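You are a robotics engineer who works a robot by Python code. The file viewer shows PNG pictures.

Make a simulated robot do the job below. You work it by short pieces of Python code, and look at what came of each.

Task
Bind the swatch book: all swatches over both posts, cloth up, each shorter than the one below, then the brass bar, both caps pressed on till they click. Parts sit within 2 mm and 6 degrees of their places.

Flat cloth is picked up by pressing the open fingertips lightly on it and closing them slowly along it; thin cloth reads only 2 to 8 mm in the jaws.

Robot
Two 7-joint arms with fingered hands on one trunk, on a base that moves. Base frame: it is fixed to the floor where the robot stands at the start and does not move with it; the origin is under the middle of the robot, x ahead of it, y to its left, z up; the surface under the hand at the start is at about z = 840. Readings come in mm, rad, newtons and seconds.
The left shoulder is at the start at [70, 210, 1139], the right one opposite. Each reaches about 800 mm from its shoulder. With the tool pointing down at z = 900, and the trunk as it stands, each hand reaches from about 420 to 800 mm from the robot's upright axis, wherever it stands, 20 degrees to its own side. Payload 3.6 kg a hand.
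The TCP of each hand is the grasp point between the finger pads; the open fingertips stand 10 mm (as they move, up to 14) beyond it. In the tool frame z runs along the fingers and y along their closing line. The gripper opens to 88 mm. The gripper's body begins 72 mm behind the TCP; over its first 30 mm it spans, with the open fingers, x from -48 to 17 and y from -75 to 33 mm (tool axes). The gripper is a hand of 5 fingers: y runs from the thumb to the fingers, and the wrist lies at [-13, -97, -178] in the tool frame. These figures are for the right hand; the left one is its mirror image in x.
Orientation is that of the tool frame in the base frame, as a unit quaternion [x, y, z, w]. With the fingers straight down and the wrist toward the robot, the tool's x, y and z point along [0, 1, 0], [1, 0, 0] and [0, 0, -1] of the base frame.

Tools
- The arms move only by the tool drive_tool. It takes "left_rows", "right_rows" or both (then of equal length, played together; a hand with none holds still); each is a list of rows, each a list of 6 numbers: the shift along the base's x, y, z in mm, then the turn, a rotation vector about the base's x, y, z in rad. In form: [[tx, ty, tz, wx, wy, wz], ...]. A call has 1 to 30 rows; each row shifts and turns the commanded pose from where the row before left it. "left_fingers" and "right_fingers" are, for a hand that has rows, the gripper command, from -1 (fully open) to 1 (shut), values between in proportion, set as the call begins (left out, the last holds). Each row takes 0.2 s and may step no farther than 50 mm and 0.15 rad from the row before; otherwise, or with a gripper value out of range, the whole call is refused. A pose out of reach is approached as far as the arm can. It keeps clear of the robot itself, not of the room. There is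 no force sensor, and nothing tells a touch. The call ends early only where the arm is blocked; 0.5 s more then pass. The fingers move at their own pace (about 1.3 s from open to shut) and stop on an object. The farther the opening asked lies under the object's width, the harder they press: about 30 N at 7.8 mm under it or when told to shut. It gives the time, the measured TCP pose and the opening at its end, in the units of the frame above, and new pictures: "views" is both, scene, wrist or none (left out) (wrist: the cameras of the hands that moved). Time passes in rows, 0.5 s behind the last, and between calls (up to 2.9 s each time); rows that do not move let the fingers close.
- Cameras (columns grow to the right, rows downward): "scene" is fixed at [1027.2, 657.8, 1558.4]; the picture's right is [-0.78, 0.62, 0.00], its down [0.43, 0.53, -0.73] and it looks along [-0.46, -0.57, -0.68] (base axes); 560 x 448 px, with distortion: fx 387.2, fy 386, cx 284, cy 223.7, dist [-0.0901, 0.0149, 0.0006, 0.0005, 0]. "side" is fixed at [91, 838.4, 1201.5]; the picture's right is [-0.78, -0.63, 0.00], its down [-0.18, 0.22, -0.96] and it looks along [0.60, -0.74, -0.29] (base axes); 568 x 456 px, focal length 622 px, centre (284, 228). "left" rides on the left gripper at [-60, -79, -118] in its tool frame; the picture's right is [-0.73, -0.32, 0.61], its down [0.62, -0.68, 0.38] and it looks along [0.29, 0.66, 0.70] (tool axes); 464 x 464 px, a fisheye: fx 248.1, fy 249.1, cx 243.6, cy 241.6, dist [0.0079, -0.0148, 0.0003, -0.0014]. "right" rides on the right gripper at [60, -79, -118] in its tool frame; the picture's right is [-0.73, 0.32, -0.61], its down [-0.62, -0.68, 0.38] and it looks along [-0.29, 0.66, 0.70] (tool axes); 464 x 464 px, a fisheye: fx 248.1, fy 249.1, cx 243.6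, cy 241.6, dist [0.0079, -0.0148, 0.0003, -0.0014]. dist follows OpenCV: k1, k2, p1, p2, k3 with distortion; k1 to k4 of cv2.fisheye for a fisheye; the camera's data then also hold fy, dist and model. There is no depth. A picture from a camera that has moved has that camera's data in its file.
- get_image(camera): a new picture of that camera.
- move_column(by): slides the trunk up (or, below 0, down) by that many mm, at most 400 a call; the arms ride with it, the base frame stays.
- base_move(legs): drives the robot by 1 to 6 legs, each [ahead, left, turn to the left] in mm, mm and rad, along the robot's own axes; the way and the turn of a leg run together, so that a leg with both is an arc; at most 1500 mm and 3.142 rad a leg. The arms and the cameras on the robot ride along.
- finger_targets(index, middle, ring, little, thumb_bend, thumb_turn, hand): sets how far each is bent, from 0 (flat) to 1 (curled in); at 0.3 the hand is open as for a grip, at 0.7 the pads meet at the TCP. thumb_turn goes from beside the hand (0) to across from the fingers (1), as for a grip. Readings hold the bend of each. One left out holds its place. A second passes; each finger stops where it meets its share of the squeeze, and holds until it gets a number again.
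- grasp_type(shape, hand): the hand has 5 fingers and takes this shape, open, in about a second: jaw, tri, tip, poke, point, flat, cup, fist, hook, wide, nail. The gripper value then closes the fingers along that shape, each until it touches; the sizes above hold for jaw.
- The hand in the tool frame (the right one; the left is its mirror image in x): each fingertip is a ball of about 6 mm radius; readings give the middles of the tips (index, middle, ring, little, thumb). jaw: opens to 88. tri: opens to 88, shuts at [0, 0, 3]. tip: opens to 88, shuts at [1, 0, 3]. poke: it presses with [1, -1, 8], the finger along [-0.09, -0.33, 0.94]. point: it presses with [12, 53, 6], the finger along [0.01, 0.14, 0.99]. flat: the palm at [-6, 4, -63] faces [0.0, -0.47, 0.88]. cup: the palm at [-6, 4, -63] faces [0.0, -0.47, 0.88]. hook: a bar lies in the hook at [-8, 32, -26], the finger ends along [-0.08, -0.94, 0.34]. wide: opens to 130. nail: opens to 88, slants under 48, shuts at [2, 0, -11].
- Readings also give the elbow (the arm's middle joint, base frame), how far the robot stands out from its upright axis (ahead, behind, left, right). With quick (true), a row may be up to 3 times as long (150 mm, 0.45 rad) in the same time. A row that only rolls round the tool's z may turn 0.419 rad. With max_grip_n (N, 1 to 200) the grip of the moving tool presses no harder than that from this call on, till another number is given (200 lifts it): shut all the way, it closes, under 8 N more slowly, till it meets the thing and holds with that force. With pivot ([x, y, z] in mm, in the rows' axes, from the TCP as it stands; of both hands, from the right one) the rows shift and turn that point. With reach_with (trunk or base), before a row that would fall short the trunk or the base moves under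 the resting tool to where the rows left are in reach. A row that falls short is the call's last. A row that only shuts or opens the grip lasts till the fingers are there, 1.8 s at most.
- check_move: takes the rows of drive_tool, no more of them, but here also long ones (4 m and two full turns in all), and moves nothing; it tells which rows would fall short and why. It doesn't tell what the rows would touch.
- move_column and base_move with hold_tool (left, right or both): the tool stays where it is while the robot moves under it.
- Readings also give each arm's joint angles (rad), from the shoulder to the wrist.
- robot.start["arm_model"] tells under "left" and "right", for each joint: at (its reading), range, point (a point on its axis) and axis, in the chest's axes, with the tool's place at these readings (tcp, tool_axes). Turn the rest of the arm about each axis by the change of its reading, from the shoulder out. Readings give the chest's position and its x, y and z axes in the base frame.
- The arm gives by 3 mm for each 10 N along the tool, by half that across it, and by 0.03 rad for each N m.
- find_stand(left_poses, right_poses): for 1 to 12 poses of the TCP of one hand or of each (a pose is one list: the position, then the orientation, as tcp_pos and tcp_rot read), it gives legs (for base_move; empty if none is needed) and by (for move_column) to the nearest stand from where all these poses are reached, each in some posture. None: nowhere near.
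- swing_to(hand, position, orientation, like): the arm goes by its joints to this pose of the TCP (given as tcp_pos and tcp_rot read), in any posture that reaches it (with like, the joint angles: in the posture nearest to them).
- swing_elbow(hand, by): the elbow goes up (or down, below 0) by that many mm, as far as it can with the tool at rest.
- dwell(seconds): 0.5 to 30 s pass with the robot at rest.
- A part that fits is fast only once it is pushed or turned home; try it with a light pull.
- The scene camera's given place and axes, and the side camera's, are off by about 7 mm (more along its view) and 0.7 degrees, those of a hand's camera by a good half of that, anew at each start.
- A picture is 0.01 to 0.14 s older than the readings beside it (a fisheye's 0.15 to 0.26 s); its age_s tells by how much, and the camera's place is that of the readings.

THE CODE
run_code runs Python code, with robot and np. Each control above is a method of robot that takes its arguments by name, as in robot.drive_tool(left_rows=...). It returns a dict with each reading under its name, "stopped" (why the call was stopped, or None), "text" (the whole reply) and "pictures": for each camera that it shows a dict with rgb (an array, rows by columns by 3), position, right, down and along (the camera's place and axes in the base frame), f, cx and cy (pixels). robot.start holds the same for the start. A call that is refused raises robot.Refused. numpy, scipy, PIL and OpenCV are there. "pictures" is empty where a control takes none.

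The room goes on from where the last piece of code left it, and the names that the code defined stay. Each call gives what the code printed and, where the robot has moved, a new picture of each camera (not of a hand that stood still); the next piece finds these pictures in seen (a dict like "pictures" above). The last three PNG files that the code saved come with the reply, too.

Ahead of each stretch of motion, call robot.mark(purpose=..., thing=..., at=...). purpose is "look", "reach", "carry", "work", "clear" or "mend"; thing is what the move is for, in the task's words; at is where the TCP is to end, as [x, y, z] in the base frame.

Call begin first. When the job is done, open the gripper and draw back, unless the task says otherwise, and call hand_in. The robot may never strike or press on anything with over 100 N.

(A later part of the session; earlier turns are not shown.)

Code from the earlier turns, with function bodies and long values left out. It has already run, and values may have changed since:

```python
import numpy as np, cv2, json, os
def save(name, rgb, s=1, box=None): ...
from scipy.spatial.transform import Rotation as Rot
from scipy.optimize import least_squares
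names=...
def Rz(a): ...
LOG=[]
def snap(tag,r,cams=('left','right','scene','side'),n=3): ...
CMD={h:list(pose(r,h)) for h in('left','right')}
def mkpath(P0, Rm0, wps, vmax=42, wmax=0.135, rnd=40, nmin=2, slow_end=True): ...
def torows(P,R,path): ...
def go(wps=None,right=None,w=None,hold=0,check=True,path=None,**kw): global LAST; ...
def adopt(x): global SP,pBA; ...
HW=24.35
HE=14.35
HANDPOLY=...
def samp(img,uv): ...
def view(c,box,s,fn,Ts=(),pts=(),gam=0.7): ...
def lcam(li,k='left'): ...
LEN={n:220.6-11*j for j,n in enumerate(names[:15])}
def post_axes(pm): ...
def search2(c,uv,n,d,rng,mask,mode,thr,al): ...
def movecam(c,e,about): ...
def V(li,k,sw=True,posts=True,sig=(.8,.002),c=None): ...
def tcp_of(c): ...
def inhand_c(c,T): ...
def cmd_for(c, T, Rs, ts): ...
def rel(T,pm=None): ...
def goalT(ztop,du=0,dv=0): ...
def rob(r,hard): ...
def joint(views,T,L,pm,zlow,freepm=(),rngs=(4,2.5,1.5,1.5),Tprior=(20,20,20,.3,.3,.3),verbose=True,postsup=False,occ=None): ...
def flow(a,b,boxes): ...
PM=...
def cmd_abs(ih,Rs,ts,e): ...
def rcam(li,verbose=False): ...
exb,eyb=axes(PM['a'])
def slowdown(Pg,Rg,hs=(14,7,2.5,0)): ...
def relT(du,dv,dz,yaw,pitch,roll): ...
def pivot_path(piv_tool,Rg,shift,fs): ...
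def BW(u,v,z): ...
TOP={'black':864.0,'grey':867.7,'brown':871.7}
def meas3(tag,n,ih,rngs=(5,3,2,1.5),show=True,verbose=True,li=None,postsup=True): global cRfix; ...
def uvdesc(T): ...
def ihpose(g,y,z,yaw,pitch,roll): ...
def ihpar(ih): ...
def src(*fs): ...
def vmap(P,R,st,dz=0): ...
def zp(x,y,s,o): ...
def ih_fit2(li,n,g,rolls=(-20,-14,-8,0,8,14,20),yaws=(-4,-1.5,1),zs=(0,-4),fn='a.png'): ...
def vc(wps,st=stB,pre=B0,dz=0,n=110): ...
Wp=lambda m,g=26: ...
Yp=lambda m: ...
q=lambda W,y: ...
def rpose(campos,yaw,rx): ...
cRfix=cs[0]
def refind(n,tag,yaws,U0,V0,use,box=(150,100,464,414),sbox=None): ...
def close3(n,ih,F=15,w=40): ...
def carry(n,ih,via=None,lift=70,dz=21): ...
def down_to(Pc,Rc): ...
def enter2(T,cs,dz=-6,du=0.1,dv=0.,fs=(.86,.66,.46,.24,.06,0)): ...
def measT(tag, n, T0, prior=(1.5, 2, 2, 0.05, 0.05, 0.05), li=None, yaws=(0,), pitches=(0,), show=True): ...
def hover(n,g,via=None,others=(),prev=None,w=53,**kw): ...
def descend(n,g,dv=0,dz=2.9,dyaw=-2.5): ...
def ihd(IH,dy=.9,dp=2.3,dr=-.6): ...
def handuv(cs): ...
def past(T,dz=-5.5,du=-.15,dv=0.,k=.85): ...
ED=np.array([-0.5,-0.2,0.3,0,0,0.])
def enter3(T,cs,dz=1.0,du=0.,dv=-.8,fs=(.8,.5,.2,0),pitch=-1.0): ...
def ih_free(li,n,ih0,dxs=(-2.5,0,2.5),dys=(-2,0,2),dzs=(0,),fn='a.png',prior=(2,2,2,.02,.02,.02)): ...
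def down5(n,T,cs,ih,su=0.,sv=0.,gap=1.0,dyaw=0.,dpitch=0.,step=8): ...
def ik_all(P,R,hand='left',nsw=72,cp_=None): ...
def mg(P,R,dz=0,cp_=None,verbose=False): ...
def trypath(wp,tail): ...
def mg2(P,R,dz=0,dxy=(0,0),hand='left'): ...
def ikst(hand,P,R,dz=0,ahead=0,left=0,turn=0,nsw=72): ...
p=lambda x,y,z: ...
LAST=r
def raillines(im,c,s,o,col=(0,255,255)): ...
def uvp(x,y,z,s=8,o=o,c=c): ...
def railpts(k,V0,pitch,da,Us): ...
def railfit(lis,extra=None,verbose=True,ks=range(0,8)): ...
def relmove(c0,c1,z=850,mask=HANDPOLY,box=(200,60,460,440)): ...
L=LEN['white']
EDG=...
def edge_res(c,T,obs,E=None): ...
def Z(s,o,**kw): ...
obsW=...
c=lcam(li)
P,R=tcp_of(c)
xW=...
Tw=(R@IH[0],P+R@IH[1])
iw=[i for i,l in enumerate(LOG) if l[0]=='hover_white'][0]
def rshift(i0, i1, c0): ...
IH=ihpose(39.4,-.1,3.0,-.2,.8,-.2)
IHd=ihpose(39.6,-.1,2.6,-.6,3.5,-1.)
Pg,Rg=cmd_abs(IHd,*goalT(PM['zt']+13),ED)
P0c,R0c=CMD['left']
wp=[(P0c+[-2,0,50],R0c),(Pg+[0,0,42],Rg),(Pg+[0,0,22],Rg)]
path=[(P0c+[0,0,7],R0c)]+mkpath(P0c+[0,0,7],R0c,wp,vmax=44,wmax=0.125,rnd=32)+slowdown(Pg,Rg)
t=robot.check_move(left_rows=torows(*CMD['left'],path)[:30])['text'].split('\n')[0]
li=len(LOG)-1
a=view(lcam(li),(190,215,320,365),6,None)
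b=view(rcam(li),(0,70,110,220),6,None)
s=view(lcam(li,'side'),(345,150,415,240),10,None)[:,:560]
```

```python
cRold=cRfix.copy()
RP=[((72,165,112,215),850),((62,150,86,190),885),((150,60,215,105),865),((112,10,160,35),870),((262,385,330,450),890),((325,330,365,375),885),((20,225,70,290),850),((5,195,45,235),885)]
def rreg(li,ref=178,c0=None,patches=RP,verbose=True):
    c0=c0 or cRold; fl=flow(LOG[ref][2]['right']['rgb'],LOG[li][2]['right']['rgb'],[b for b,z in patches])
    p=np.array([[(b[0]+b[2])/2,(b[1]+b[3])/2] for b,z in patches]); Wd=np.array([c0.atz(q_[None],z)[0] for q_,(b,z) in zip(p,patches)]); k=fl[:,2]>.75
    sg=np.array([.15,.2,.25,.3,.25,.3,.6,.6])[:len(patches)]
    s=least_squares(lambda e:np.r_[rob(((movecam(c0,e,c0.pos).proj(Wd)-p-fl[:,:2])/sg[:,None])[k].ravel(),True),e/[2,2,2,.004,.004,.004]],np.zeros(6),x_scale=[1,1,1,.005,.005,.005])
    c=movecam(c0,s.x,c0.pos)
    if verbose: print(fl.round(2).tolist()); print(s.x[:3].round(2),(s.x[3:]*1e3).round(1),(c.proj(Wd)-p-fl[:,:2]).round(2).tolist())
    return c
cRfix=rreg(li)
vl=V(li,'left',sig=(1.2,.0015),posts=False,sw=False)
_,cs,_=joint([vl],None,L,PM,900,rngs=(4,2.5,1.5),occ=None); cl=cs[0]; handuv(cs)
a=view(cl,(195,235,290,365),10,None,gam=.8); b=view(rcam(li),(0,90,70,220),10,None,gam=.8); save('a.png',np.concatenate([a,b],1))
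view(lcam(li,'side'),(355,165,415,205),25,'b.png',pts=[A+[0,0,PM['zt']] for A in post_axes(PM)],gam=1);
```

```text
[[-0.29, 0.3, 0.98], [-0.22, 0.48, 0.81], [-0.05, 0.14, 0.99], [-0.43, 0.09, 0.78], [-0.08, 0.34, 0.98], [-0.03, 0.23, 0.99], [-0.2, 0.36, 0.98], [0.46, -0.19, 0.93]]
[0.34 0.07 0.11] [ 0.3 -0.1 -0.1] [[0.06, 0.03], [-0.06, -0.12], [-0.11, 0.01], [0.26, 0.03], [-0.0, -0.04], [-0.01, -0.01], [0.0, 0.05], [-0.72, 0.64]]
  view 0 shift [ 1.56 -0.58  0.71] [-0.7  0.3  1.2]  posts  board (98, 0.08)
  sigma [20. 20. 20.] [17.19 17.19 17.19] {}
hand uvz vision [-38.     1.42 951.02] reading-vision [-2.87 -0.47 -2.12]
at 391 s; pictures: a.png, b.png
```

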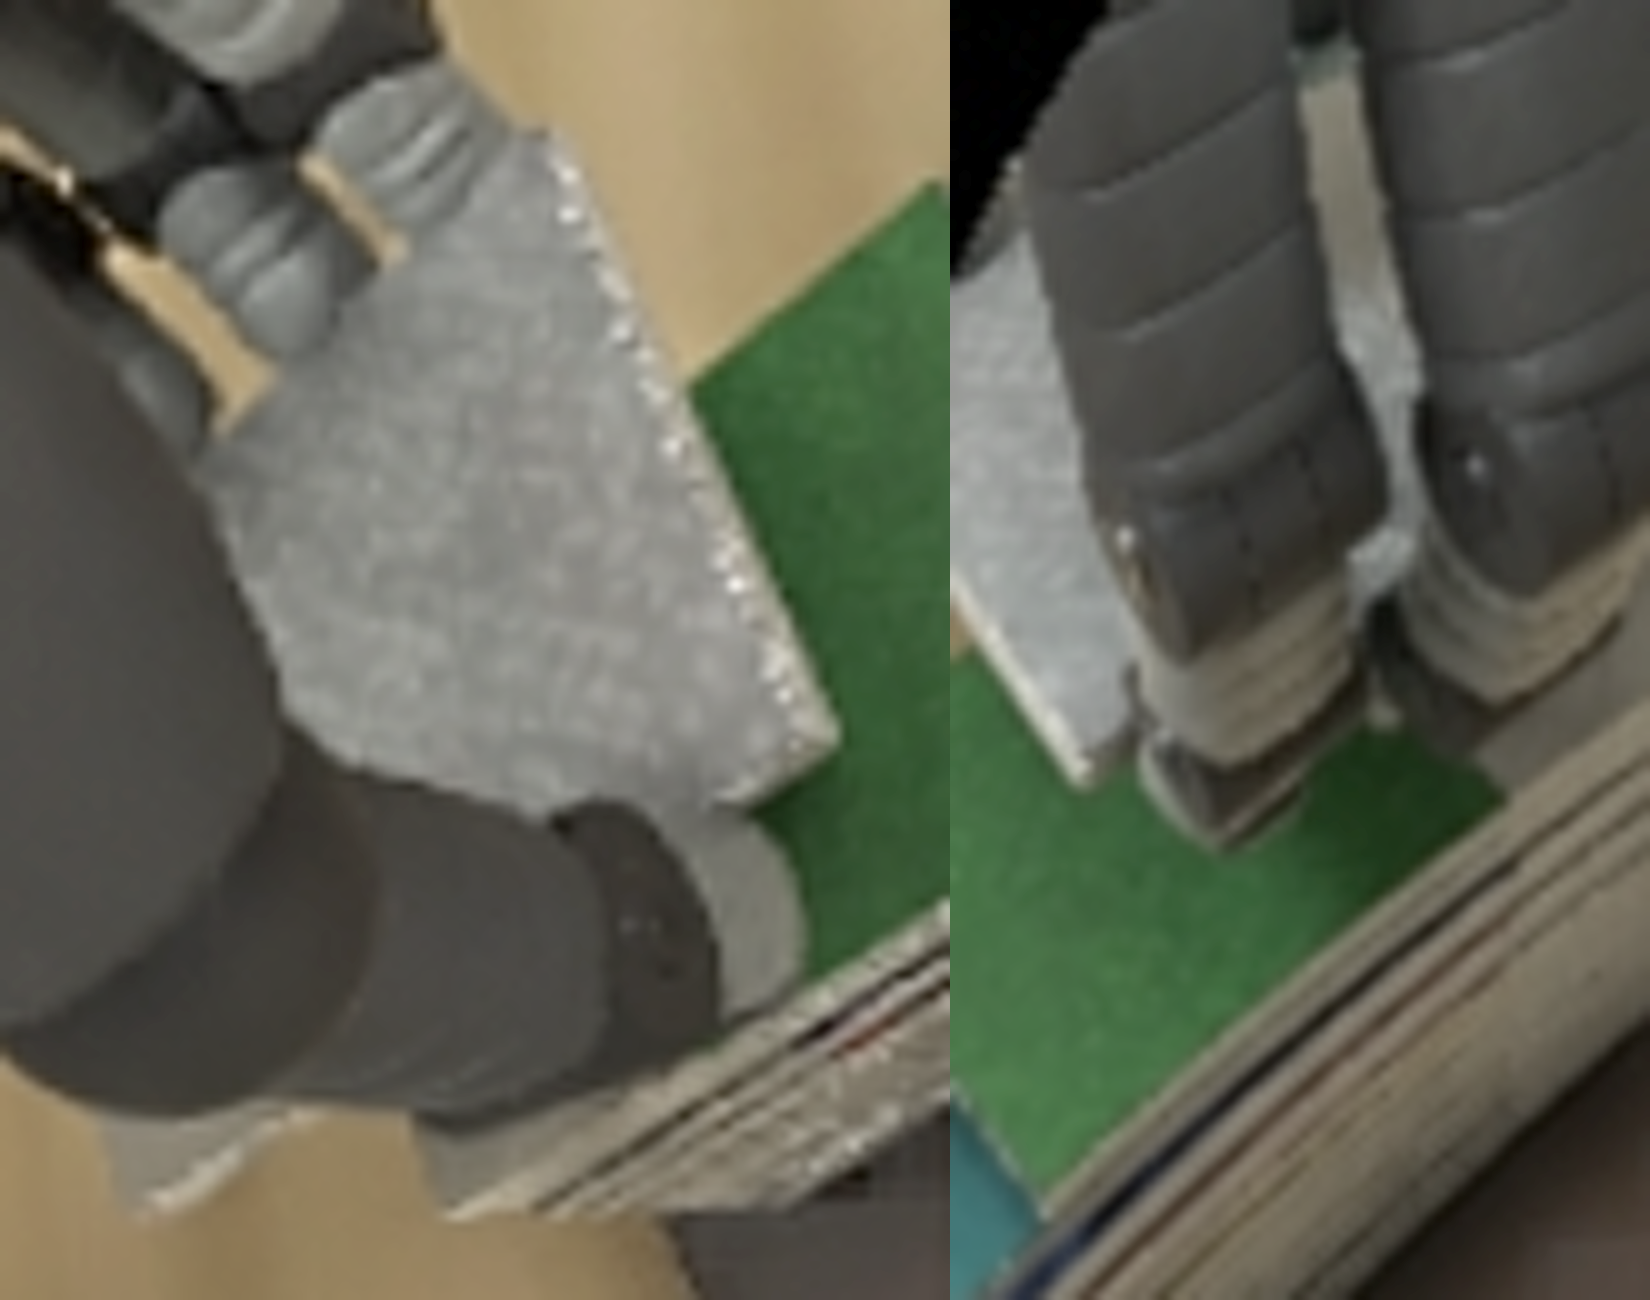

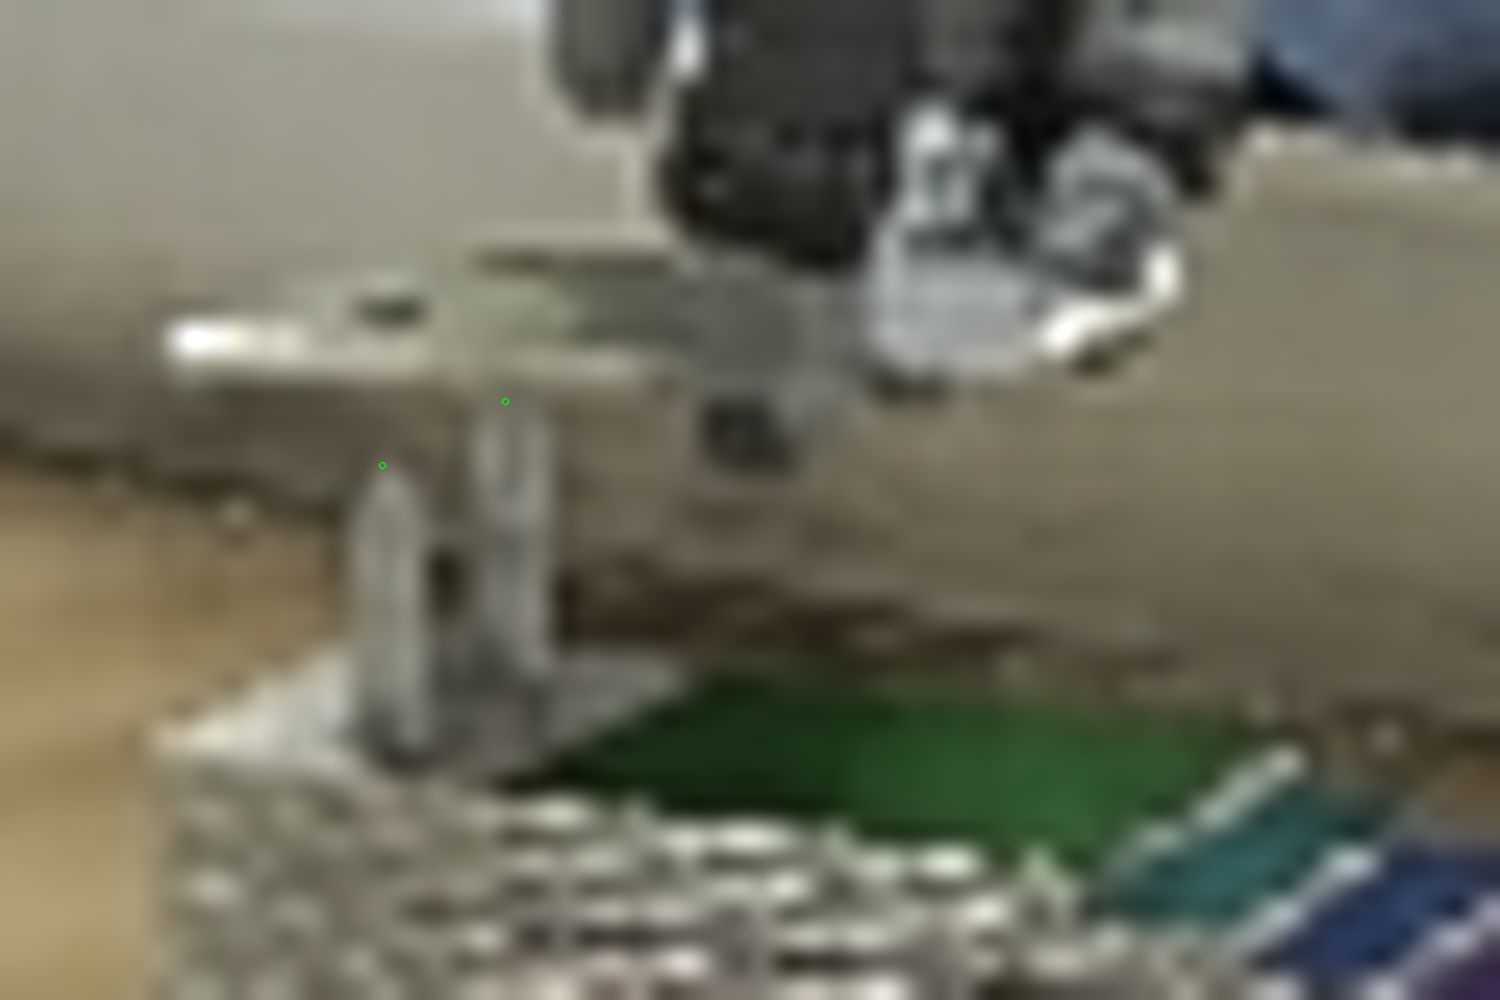

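```python
print(PM)
def boxes(upto):
    B=[((PM['bt'],PM['bf']),(PM['br'],PM['bl']),(PM['z0'],PM['zb']))]; z=PM['zb']
    for m in names[:15]:
        if m not in TOP: break
        B.append(((HE-LEN[m],HE),(-HW,HW),(z,TOP[m]))); z=TOP[m]
        if m==upto: break
    return B
def raycast(c,pix,B):
    M=Rz(PM['a']); O=M.T@(c.pos-BW(0,0,0)); D=c.ray(pix)@M; best=(842.5-O[2])/D[:,2]; best[best<0]=1e9; idx=np.full(len(pix),-1)
    for i,b in enumerate(B):
        b=np.array(b); t1=(b[:,0]-O)/D; t2=(b[:,1]-O)/D; tn=np.minimum(t1,t2).max(1); tf=np.maximum(t1,t2).min(1); k=(tn<tf)&(tn>0)&(tn<best); best[k]=tn[k]; idx[k]=i
    return BW(0,0,0)+(O+best[:,None]*D)@M.T,idx
from scipy.ndimage import map_coordinates
def hp(im,s=.8):
    g=np.log(np.asarray(im,np.float32)+10); return cv2.GaussianBlur(g,(0,0),s)-cv2.GaussianBlur(g,(0,0),3.5)
def dalign(cref,ccur,about,umax=-72,upto='teal',sig=(1.2,.0015),region=None):
    X,Y=np.meshgrid(np.arange(200,462,1.5),np.arange(90,400,1.5)); pix=np.c_[X.ravel(),Y.ravel()]; B=boxes(upto)
    Wd,idx=raycast(cref,pix,B); d=Wd-BW(0,0,0); u,v=d@exb,d@eyb
    k=(u<umax)&(u>-250)&(np.abs(v)<58)&~((idx>0)&(v>HW-.2))&(np.hypot(*(pix-[cref.cx,cref.cy]).T)<245)&~HANDPOLY.contains_points(pix)
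    if region is not None: k&=region(pix,u,v,idx)
    uv=ccur.proj(Wd); k&=(uv[:,0]<459)&(np.hypot(*(uv-[cref.cx,cref.cy]).T)<245)&~HANDPOLY.contains_points(uv)
    e=np.zeros(6)
    for s_ in (1.6,.8):
        A,Bm=hp(cref.rgb,s_),hp(ccur.rgb,s_); a=samp(A,pix[k]); kk=np.abs(a).max(1)>.02; a=a[kk]; Wk=Wd[k][kk]
        f=lambda e:np.r_[rob((samp(Bm,movecam(ccur,e,about).proj(Wk))-a).ravel()/.05,True)*.15,e/np.repeat(sig,3)]
        s=least_squares(f,e,x_scale=[1,1,1,.005,.005,.005],diff_step=None,jac=lambda e:np.stack([(f(e+h)-f(e-h))/(2*h.max()) for h in np.diag([.1]*3+[.0005]*3)],1),max_nfev=15); e=s.x
    return movecam(ccur,e,about),e,np.sqrt(np.diag(np.linalg.inv(s.jac.T@s.jac)))
REF={}
cRn=cRfix; cRfix=cRold; TOPs=dict(TOP); del TOP['green']
for i in (178,179,180):
    T_,cs_,_=meas3('re','green',ihpose(24.9,-.1,1.4,-3.4,2 if i!=179 else .6,-1.7),li=i,rngs=(4,2.5,1.5),show=False,verbose=False); REF[i]=cs_[0]
TOP.update(TOPs); cRfix=cRn
def huv(c): d=tcp_of(c)[0]-BW(0,0,0); return np.round([d@exb,d@eyb,d[2]],2)
for i in (179,180): c_,e,sg=dalign(REF[178],lcam(i),tcp_of(lcam(i))[0]); print(i,huv(c_),'std way',huv(REF[i]),sg[:3].round(2))
for i in REF: c_,e,sg=dalign(REF[i],lcam(li),tcp_of(lcam(li))[0]); print('now from',i,huv(c_),e[:3].round(2),(e[3:]*1e3).round(1))
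print(huv(lcam(li)))
```

```text
{'x': np.float64(726.6520457499794), 'y': np.float64(-221.16633534991405), 'a': np.float64(0.18390344005013862), 'zt': np.float64(933.3977897708602), 'r': np.float64(2.94236963382973), 'r2': np.float64(1.872590904785342), 'tl': np.float64(3.372050688037496), 'bf': np.float64(28.56428649986815), 'bt': np.float64(-239.70195396495026), 'bl': np.float64(47.71082594355987), 'br': np.float64(-49.99870895472009), 'zb': 860.7, 'z0': 842.5}
re rel [-0.19  1.12 15.32  0.29  1.38  0.36] | track uvz [14.05  0.9   0.7 ] [-37.   -8.9 -47.5] | inhand [24.84 -1.72  2.23] [-3.59  2.22 -1.73] at grip y,z [-0.16  1.27] w 42.1
re rel [-1.04  0.72  2.1  -0.3   2.91  0.91] | track uvz [ 13.11   0.74 -13.3 ] [-36.4  -7.4 -48.4] | inhand [25.   -1.5   1.43] [-3.02  0.63 -2.19] at grip y,z [-0.19  1.16] w 42.1
re rel [ 0.41 -0.94 -5.77  0.14  1.22  0.32] | track uvz [ 14.6   -0.94 -20.21] [-37.4  -8.3 -47.3] | inhand [24.89 -1.5   2.41] [-3.42  2.34 -1.69] at grip y,z [-0.02  1.39] w 42.1
179 [-26.17   0.82 935.24] std way [-26.12   0.7  935.39] [0.09 0.16 0.28]
180 [-24.56  -0.93 928.33] std way [-24.63  -0.98 928.48] [0.08 0.16 0.28]
now from 178 [-39.45   0.08 949.56] [ 0.37 -2.17 -0.74] [-0.2 -0.4  0. ]
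now from 179 [-39.38   0.05 949.95] [ 0.45 -2.18 -0.36] [-0.3 -0.  -0.3]
now from 180 [-39.49   0.12 949.84] [ 0.32 -2.13 -0.46] [-0.5  0.1  0.1]
[-39.42   2.28 950.31]
at 391 s; pictures: none, as the robot has not moved
```

```python
def locL(li):
    es=[dalign(REF[i],lcam(li),tcp_of(lcam(li))[0])[1] for i in REF]; return movecam(lcam(li),np.mean(es,0),tcp_of(lcam(li))[0])
cl=locL(li); cr=rcam(li); cS=lcam(li,'side'); th=3.55
EDG={'far':([HE,-HW,0],[HE-L,-HW,0]),'near':([HE,HW,0],[HE-L,HW,0]),'tail':([HE-L,HW,0],[HE-L,-HW,0]),'head':([HE,HW,0],[HE,-HW,0]),
     'nearb':([HE,HW,-th],[HE-L,HW,-th]),'tailb':([HE-L,HW,-th],[HE-L,-HW,-th]),'farb':([HE,-HW,-th],[HE-L,-HW,-th]),'seam':([-HE,HW,0],[-HE,-HW,0]),'headb':([HE,HW,-th],[HE,-HW,-th])}
def snapedge(c,T,obs,rng=1.3,al=(-.8,0,.8)):
    out=[]
    for k,p in obs:
        a,b=map(np.array,EDG[k]); t=np.linspace(-.1,1.1,25)[:,None]; uv=c.proj((a+(b-a)*t)@T[0].T+T[1]); j=np.argmin(np.linalg.norm((uv[1:]+uv[:-1])/2-p,axis=1)); d=uv[j+1]-uv[j]; d/=np.linalg.norm(d)
        ok,m,_=search2(c,p[None],np.array([[-d[1],d[0]]]),d[None],rng,None,None,6,al)
        out.append((k,m[0] if ok[0] else p))
    return out
oL=Z(10,(195,235),far=[(232,425),(258,398),(398,265)],tailb=[(590,185),(640,285),(675,355),(715,440),(760,540),(790,610),(820,685)],nearb=[(815,760),(780,783),(200,1192),(235,1168)],head=[(108,1140),(120,1175)])
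oL2=Z(10,(195,235),tail=[(545,160),(610,310),(720,565),(785,715)],near=[(770,745),(735,775),(170,1182),(240,1138)])
oR=Z(10,(0,90),tailb=[(35,655),(60,692),(90,735),(115,770)],farb=[(160,772),(172,762)]); oR2=Z(10,(0,90),tail=[(10,585),(70,672),(120,745)],seam=[(385,285)],far=[(150,745),(170,728),(435,585)])
hS=[zp(392,310,25,(355,165)),zp(515,262,25,(355,165))]; oS=Z(25,(355,165),nearb=[(200,368),(400,375),(600,385)],tailb=[(1070,352),(1130,318)])
bS=np.array([.25,.1])
T=relT(0,0,12,0,-5,0)
oL=snapedge(cl,T,oL); oR=snapedge(cr,T,oR)
def fitW(x0,parts,verbose=True):
    def f(x):
        T=relT(*x); return np.concatenate([p(T) for p in parts])
    s=least_squares(lambda x:rob(f(x),False),x0); T=relT(*s.x)
    if verbose:
        print('rel',s.x.round(2),'sig',np.sqrt(np.diag(np.linalg.inv(s.jac.T@s.jac))).round(2))
        for p in parts: print('   ',p(T).round(1))
    return T
def ihprior(c,y=0.,sy=.5,z=2.4,sz=1.):
    def p(T):
        ih=inhand_c(c,T); q_=ih[1]-ih[1][0]/ih[0][0,0]*ih[0][:,0]; return np.array([(q_[1]-y)/sy,(q_[2]-z)/sz])
    return p
holesW=lambda T:np.array([[0,SP/2,0],[0,-SP/2,0]])@T[0].T+T[1]
parts=[lambda T:edge_res(cl,T,oL)/.45,lambda T:edge_res(cl,T,oL2)/.9,lambda T:edge_res(cr,T,oR)/.4,lambda T:edge_res(cr,T,oR2)/.9,lambda T:(cS.proj(holesW(T))+bS-hS).ravel()/.3,lambda T:edge_res(cS,T,[(k,p-bS) for k,p in oS])/.5,ihprior(cl)]
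T=fitW([0,0,12,0,-5,0],parts); IH=inhand_c(cl,T); print(IH[1].round(2),ihpar(IH).round(2))
fitW([0,0,12,0,-5,0],parts[:4]+parts[6:]);
a=view(cl,(195,235,290,365),8,None,[(T,L)],gam=.8); b=view(cr,(0,90,90,220),8,None,[(T,L)],gam=.8); save('a.png',np.concatenate([a,b],1))
view(cS,(355,165,415,205),25,'b.png',[(T,L)],pts=[A+[0,0,PM['zt']] for A in post_axes(PM)],gam=1);
```

```text
rel [-0.43 -0.28 11.91 -1.84 -5.36  3.28] sig [0.14 0.24 0.24 0.28 0.31 0.43]
    [ 1.   0.2  2.2 -2.6 -2.4 -1.8  0.1  0.1  1.4  1.3  0.8 -0.5 -0.3 -1.3  0.1  0. ]
    [-1.1 -0.8 -0.4 -0.1 -0.7 -0.4 -0.6 -0.2]
    [0.6 0.1 0.1 0.3 2.8 0.3]
    [ 0.9  0.5  0.4  1.5 -0.3  0.  -1.7]
    [0.4 0.  1.8 0.9]
    [-0.1  0.2  0.7  0.2 -0.8]
    [-1.8 -1.6]
[38.69 -0.02  6.73] [ 1.26  8.63 -2.19]
rel [-0.47 -0.3  11.86 -1.87 -5.48  3.43] sig [0.15 0.26 0.3  0.3  0.33 0.46]
    [ 0.9  0.1  2.1 -2.7 -2.5 -1.8  0.1  0.1  1.6  1.5  0.9 -0.4 -0.2 -1.2 -0.  -0.1]
    [-1.2 -0.8 -0.3  0.  -0.6 -0.3 -0.6 -0.2]
    [ 0.5 -0.1 -0.1  0.1  2.8  0.3]
    [ 0.8  0.4  0.3  1.4 -0.3  0.  -1.7]
    [-1.7 -1.6]
at 391 s; pictures: a.png, b.png
```

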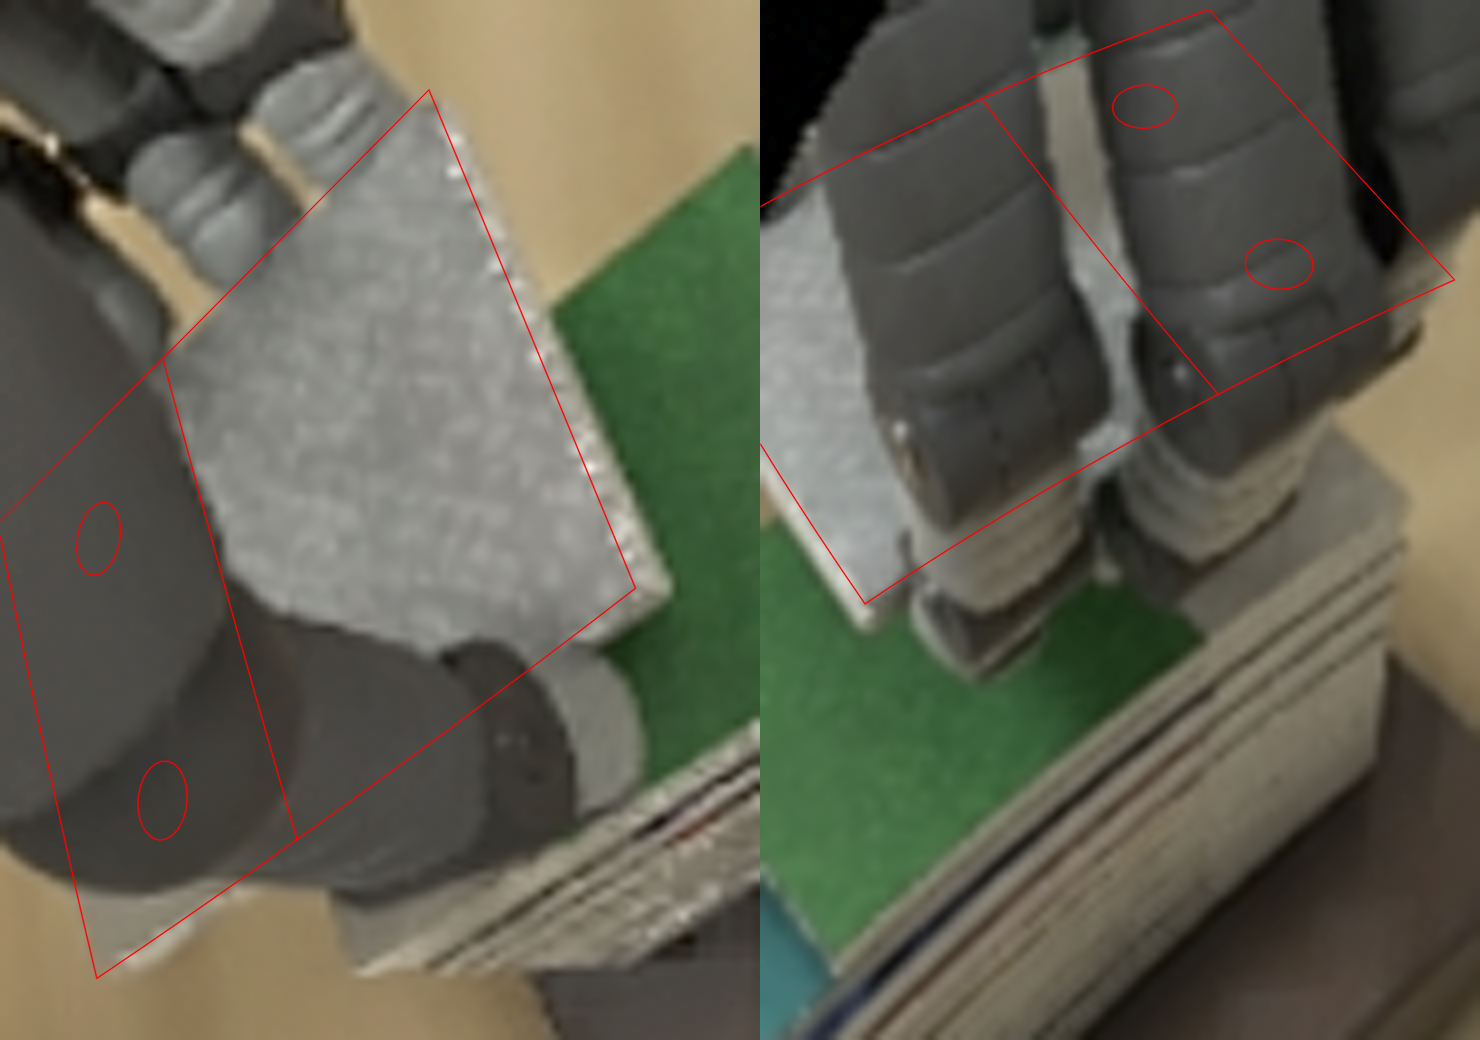

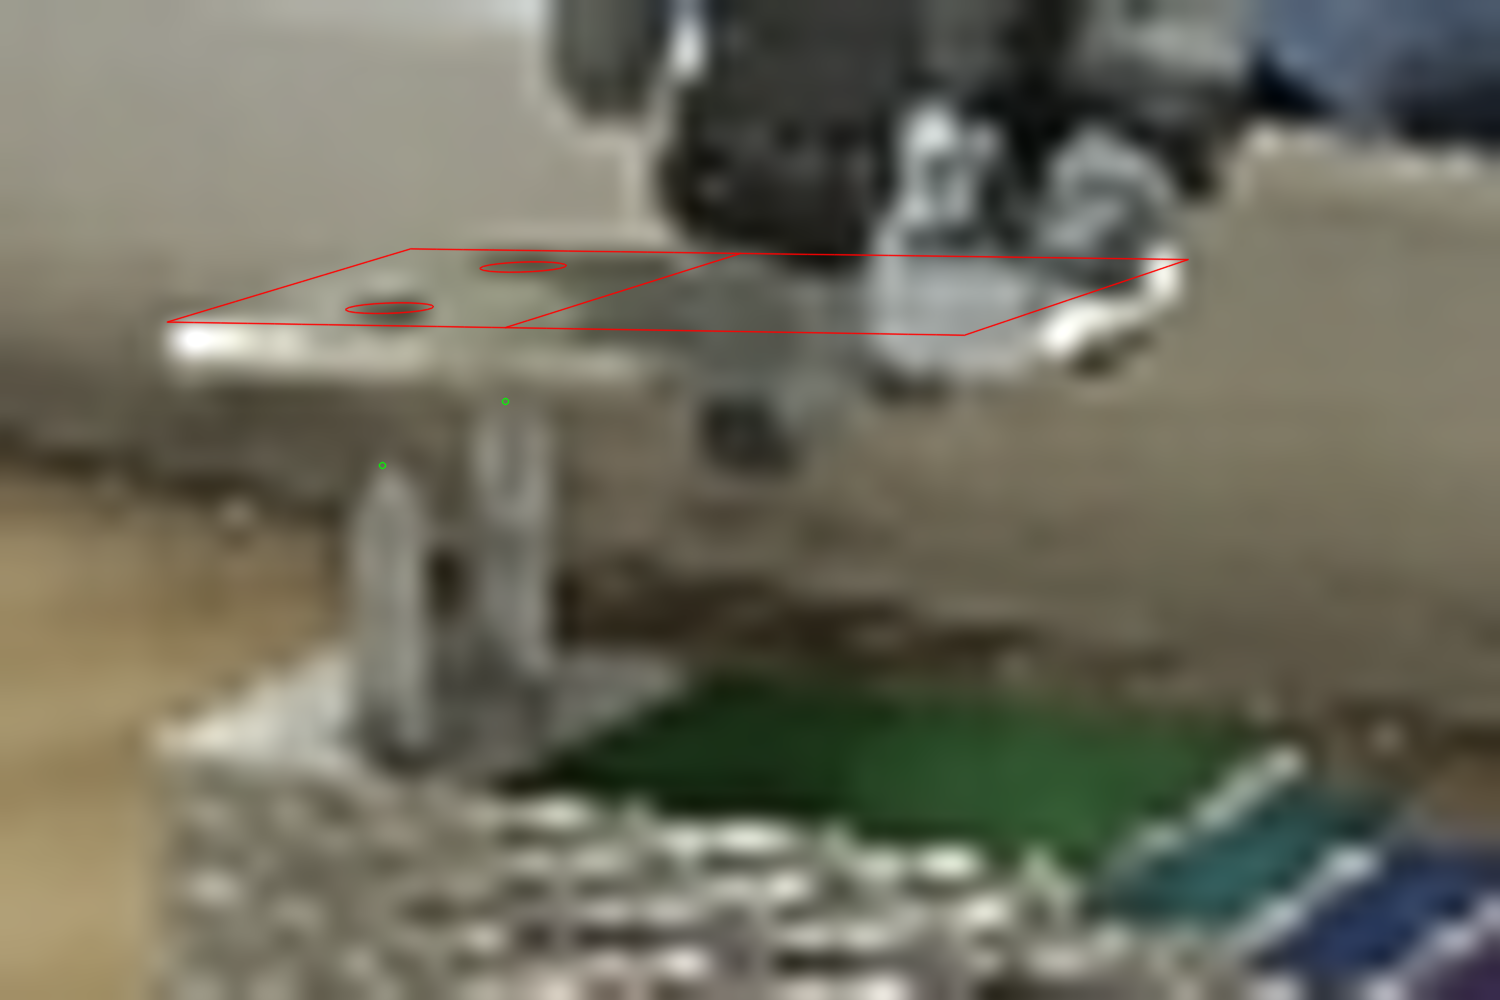

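```python
oL=[x for j,x in enumerate(oL) if j not in (3,4,5)]; oR=[x for j,x in enumerate(oR) if j!=4]
parts[-1]=ihprior(cl,y=-.2,z=1.5)
T=fitW([0,0,12,0,-5,0],parts); IH=inhand_c(cl,T); print(IH[1].round(2),ihpar(IH).round(2))
P,R=tcp_of(cl); d=P-CMD['left'][0]; print('track',np.round([d@exb,d@eyb,d[2]],2))
Tg=relT(-.2,-.3,3.6,-.3,-1.5,.6); Pc,Rc=cmd_for(cl,T,*Tg); C1=Pc+Rc@IH[1]; C0=CMD['left'][0]+CMD['left'][1]@IH[1]
path=pivot_path(IH[1],Rc,C1-C0,[(.4,.05),(.85,.25),(1,.55),(1,.85),(1,1)]); print(Pc-CMD['left'][0],Rc[:,2])
```

```text
rel [-0.43 -0.35 11.82 -1.84 -5.21  3.46] sig [0.14 0.24 0.25 0.28 0.32 0.42]
    [ 0.8 -0.1  1.8 -0.2 -0.3  1.1  1.1  0.8 -0.5 -0.1 -1.1  0.1  0.1]
    [-1.3 -1.  -0.6 -0.2 -0.7 -0.4 -0.5 -0.1]
    [ 0.3 -0.2 -0.2 -0.1  1.1]
    [ 0.7  0.3  0.2  1.4  0.1  0.4 -1.4]
    [0.5 0.1 1.9 1.1]
    [-0.1  0.2  0.6  0.  -1. ]
    [-1.2 -0.5]
[38.68  0.06  6.83] [ 1.26  8.48 -2.37]
track [-0.21  0.12  1.09]
[  0.193  -0.921 -10.707] [ 0.128 -0.007 -0.992]
at 391 s; pictures: none, as the robot has not moved
```

```python
go(path=path,hold=1)
snap('in',LAST,('left','right','side')); li=len(LOG)-1
cRfix=rreg(li,verbose=False); cl=locL(li); cr=rcam(li); cS=lcam(li,'side'); P,R=tcp_of(cl); d=P-CMD['left'][0]; print('hand',huv(cl),'track',np.round([d@exb,d@eyb,d[2]],2),'reading',huv(lcam(li)))
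T=(R@IH[0],P+R@IH[1]); print(rel(T).round(2))
def showW(T,li,cl,cr,cS,LL=None):
    a=view(cl,(195,235,290,365),8,None,[(T,L)],gam=.8); b=view(cr,(0,90,90,220),8,None,[(T,L)],gam=.8); save('a.png',np.concatenate([a,b],1))
    view(cS,(355,165,415,205),25,'b.png',[],pts=[A+[0,0,PM['zt']] for A in post_axes(PM)]+list(holesW(T)),gam=1)
showW(T,li,cl,cr,cS)
```

```text
t=392.4 left pos [ 686.1 -230.1  939.3] cmd [ 688.28 -229.3   937.98] yaw -78.51/-78.39 zaxis [ 0.122 -0.012] w 41.9 stopped None
hand [-40.52  -1.51 940.42] track [-1.31 -0.53  2.43] reading [-40.61  -0.14 940.32]
[-1.31 -1.07  4.73 -0.46 -1.8   0.56]
at 392 s; pictures: scene, left, side, a.png, b.png
```

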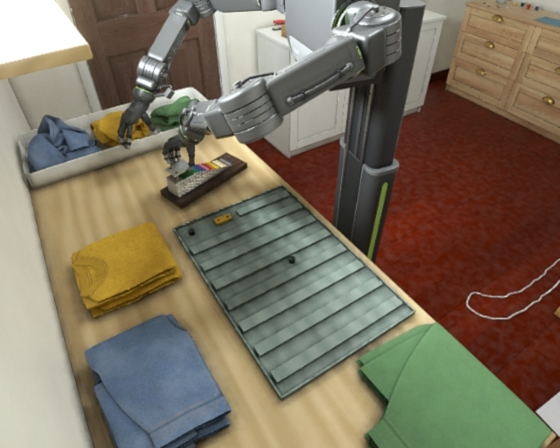

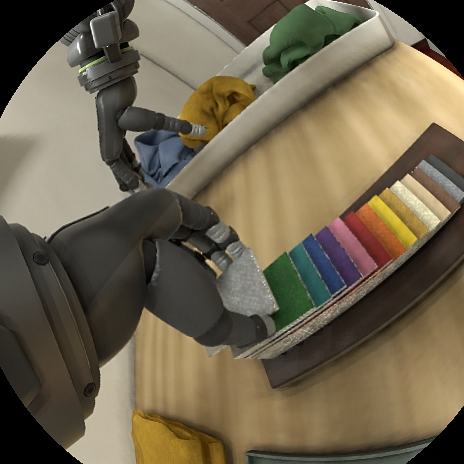

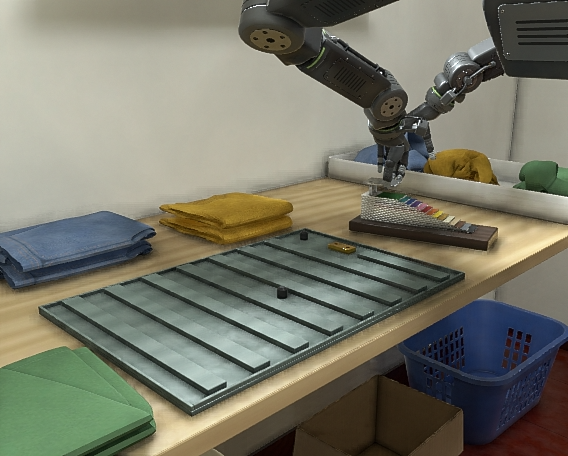

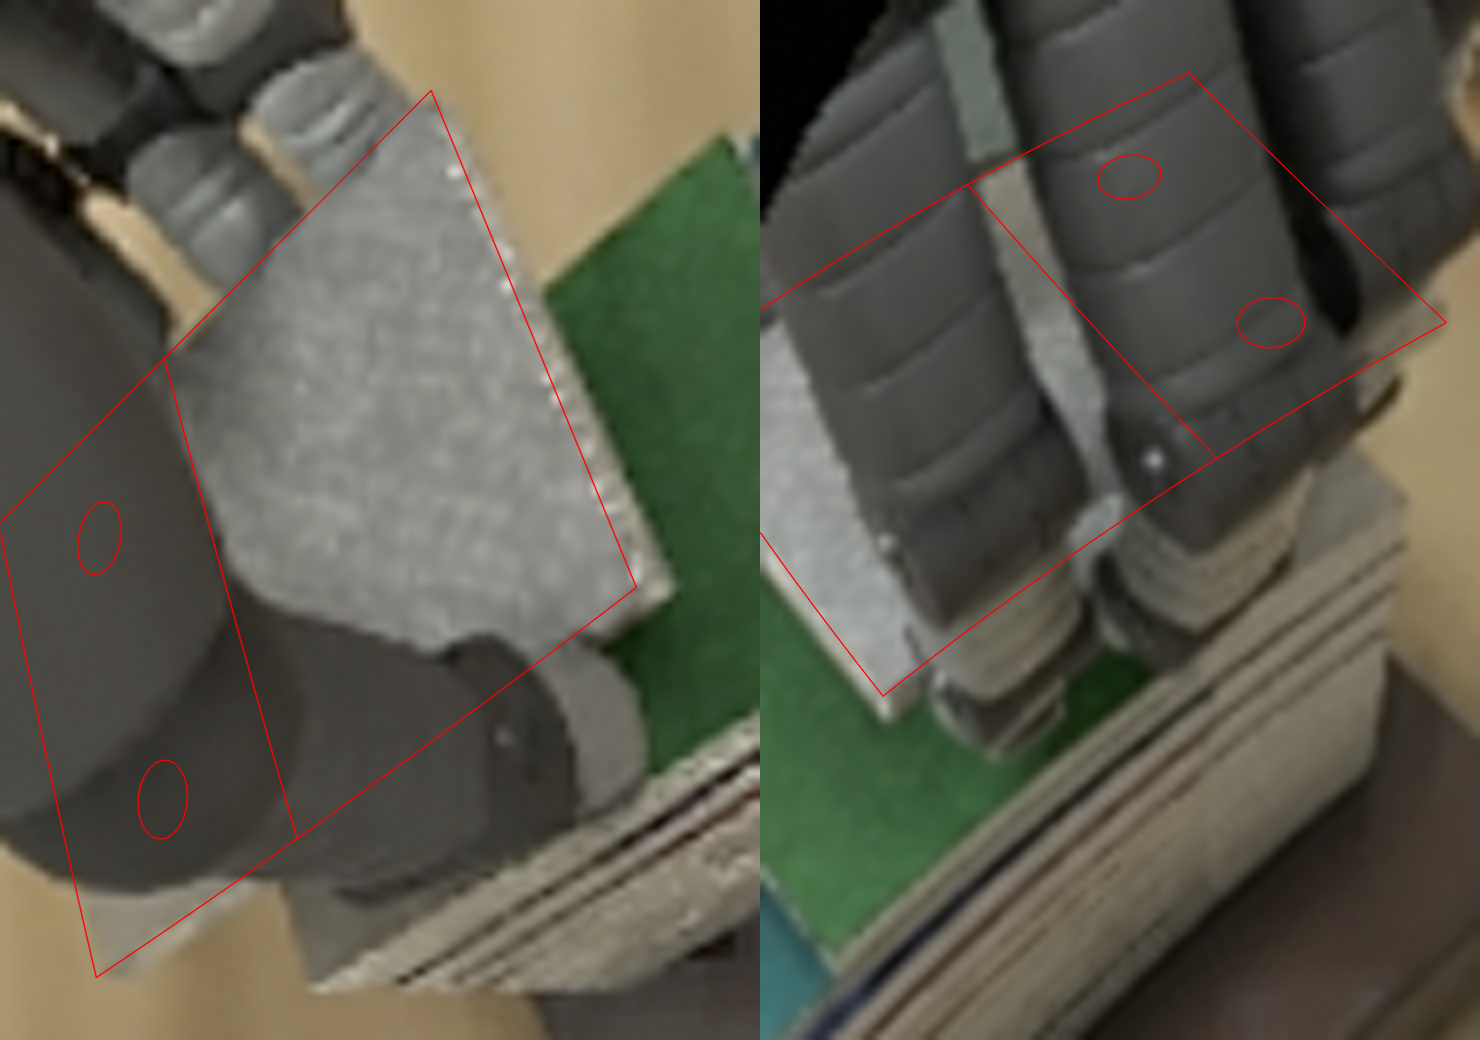

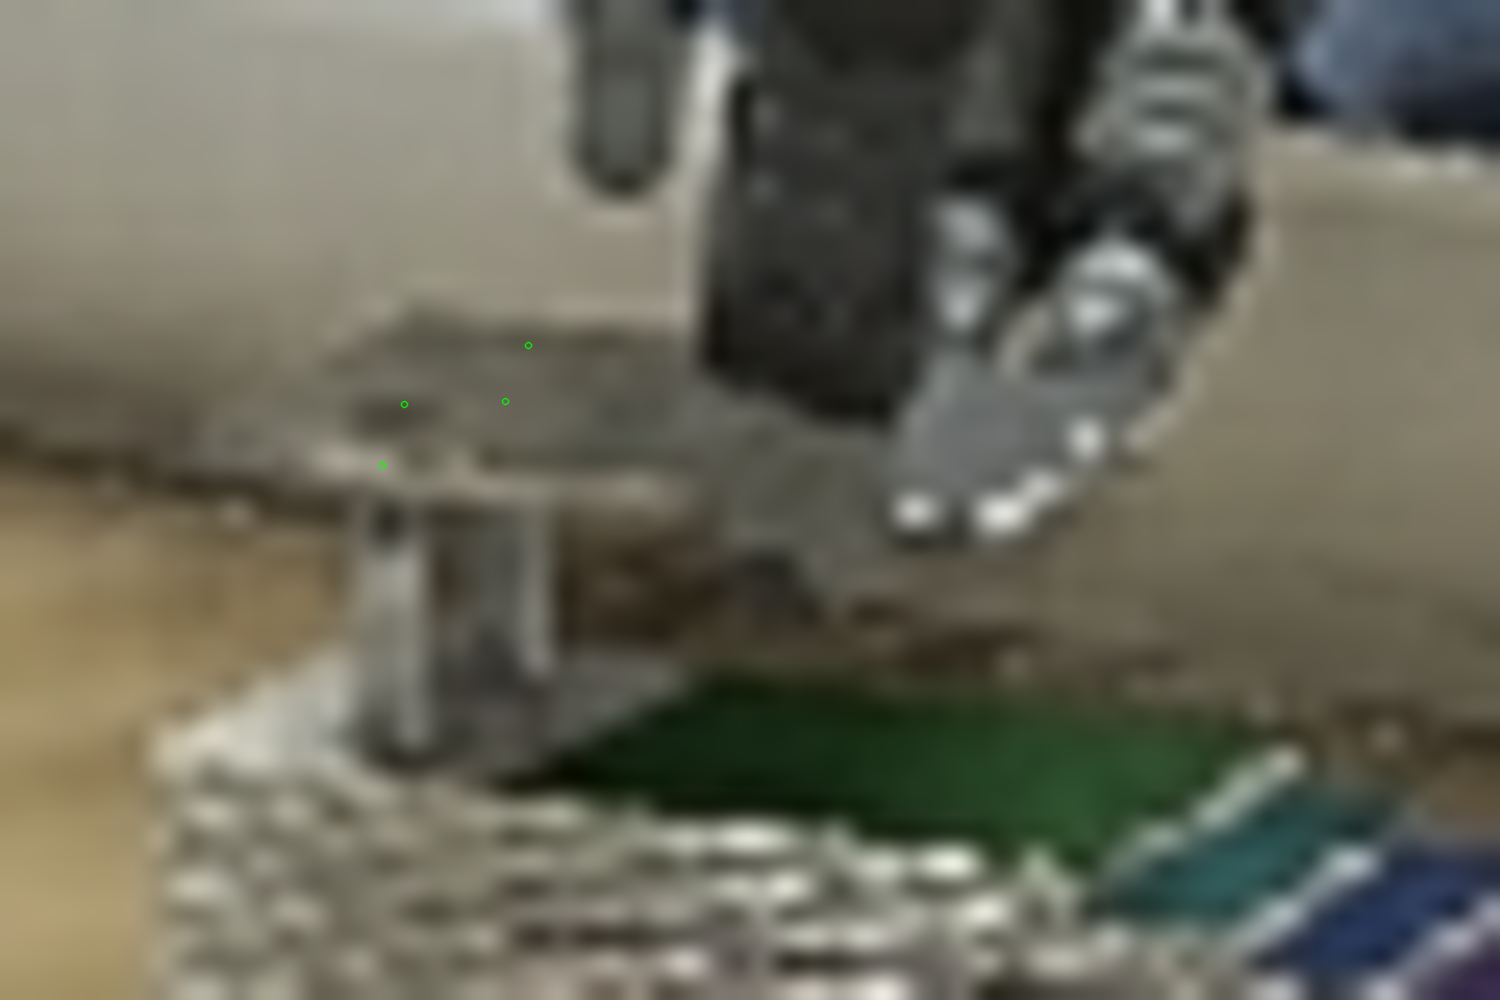

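```python
oL=snapedge(cl,T,Z(8,(195,235),far=[(185,340),(208,318)],tailb=[(570,350),(600,420),(630,490),(658,548)],nearb=[(650,612),(625,628),(160,955),(195,930)],head=[(85,915),(95,945)]))
oL2=Z(8,(195,235),tail=[(440,130),(490,250),(575,450),(628,570)])
oR=snapedge(cr,T,Z(8,(0,90),tailb=[(15,585),(50,628),(85,672),(112,708)],near=[(228,172),(250,162)]))
oR2=Z(8,(0,90),tail=[(10,548),(70,628),(118,690)],head=[(675,308)],far=[(670,330),(140,683)],seam=[(285,272)])
IH0=IH
def ihprior2(c,IH0,sp=.4,sr=.012):
    def p(T):
        ih=inhand_c(c,T); return np.r_[(ih[1]-IH0[1])/[sp,sp,2*sp],Rot.from_matrix(ih[0]@IH0[0].T).as_rotvec()/sr]
    return p
parts=[lambda T:edge_res(cl,T,oL)/.45,lambda T:edge_res(cl,T,oL2)/.9,lambda T:edge_res(cr,T,oR)/.4,lambda T:edge_res(cr,T,oR2)/.9,lambda T:(cS.proj(holesW(T))[:1]+bS-zp(395,413,25,(355,165))).ravel()/.3,ihprior2(cl,IH0,.7,.02)]
T=fitW(rel(T),parts); IH=inhand_c(cl,T); print(IH[1].round(2),ihpar(IH).round(2))
```

```text
rel [-1.36 -1.1   4.46 -0.18 -2.01  0.36] sig [0.16 0.18 0.21 0.27 0.34 0.42]
    [ 1.  -0.1 -0.8  0.1  0.6  0.8  0.9 -1.1 -0.3 -0.9  0.3  0.2]
    [-0.9 -0.9 -0.9 -0.6]
    [ 1.3  0.2 -0.  -0.2  0.1  0.1]
    [ 0.1  0.   0.1 -0.5  0.2  0.2 -0.4]
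    [ 2.2 -0.3]
    [-0.1  0.   0.2 -0.1 -0.2 -0.3]
[38.59  0.08  7.09] [ 0.97  8.68 -2.2 ]
at 392 s; pictures: none, as the robot has not moved
```

```python
P0c,R0c=CMD['left']; d=1.15*exb+1.0*eyb
go(path=[(P0c+d+[0,0,-.3],R0c),(P0c+d+[0,0,-1.8],R0c),(P0c+d+[0,0,-3.2],R0c)],hold=1,check=False)
def wmeas(tag,IH):
    global cRfix,li,cl,cr,cS
    snap(tag,LAST,('left','right','side')); li=len(LOG)-1
    cRfix=rreg(li,verbose=False); cl=locL(li); cr=rcam(li); cS=lcam(li,'side'); P,R=tcp_of(cl); d=P-CMD['left'][0]; print('hand',huv(cl),'track',np.round([d@exb,d@eyb,d[2]],2),'reading',huv(lcam(li)))
    T=(R@IH[0],P+R@IH[1]); print('if unmoved in hand',rel(T).round(2)); return T
T=wmeas('in2',IH); showW(T,li,cl,cr,cS)
```

```text
t=393.4 left pos [ 688.  -228.   936.9] cmd [ 689.23 -228.11  934.78] yaw -78.51/-78.39 zaxis [ 0.122 -0.012] w 41.9 stopped None
hand [-39.42   0.23 936.67] track [-1.36  0.21  1.89] reading [-39.11   0.59 934.1 ]
if unmoved in hand [-0.27  0.63  0.66 -0.21 -2.09  0.27]
at 393 s; pictures: scene, left, side, a.png, b.png
```

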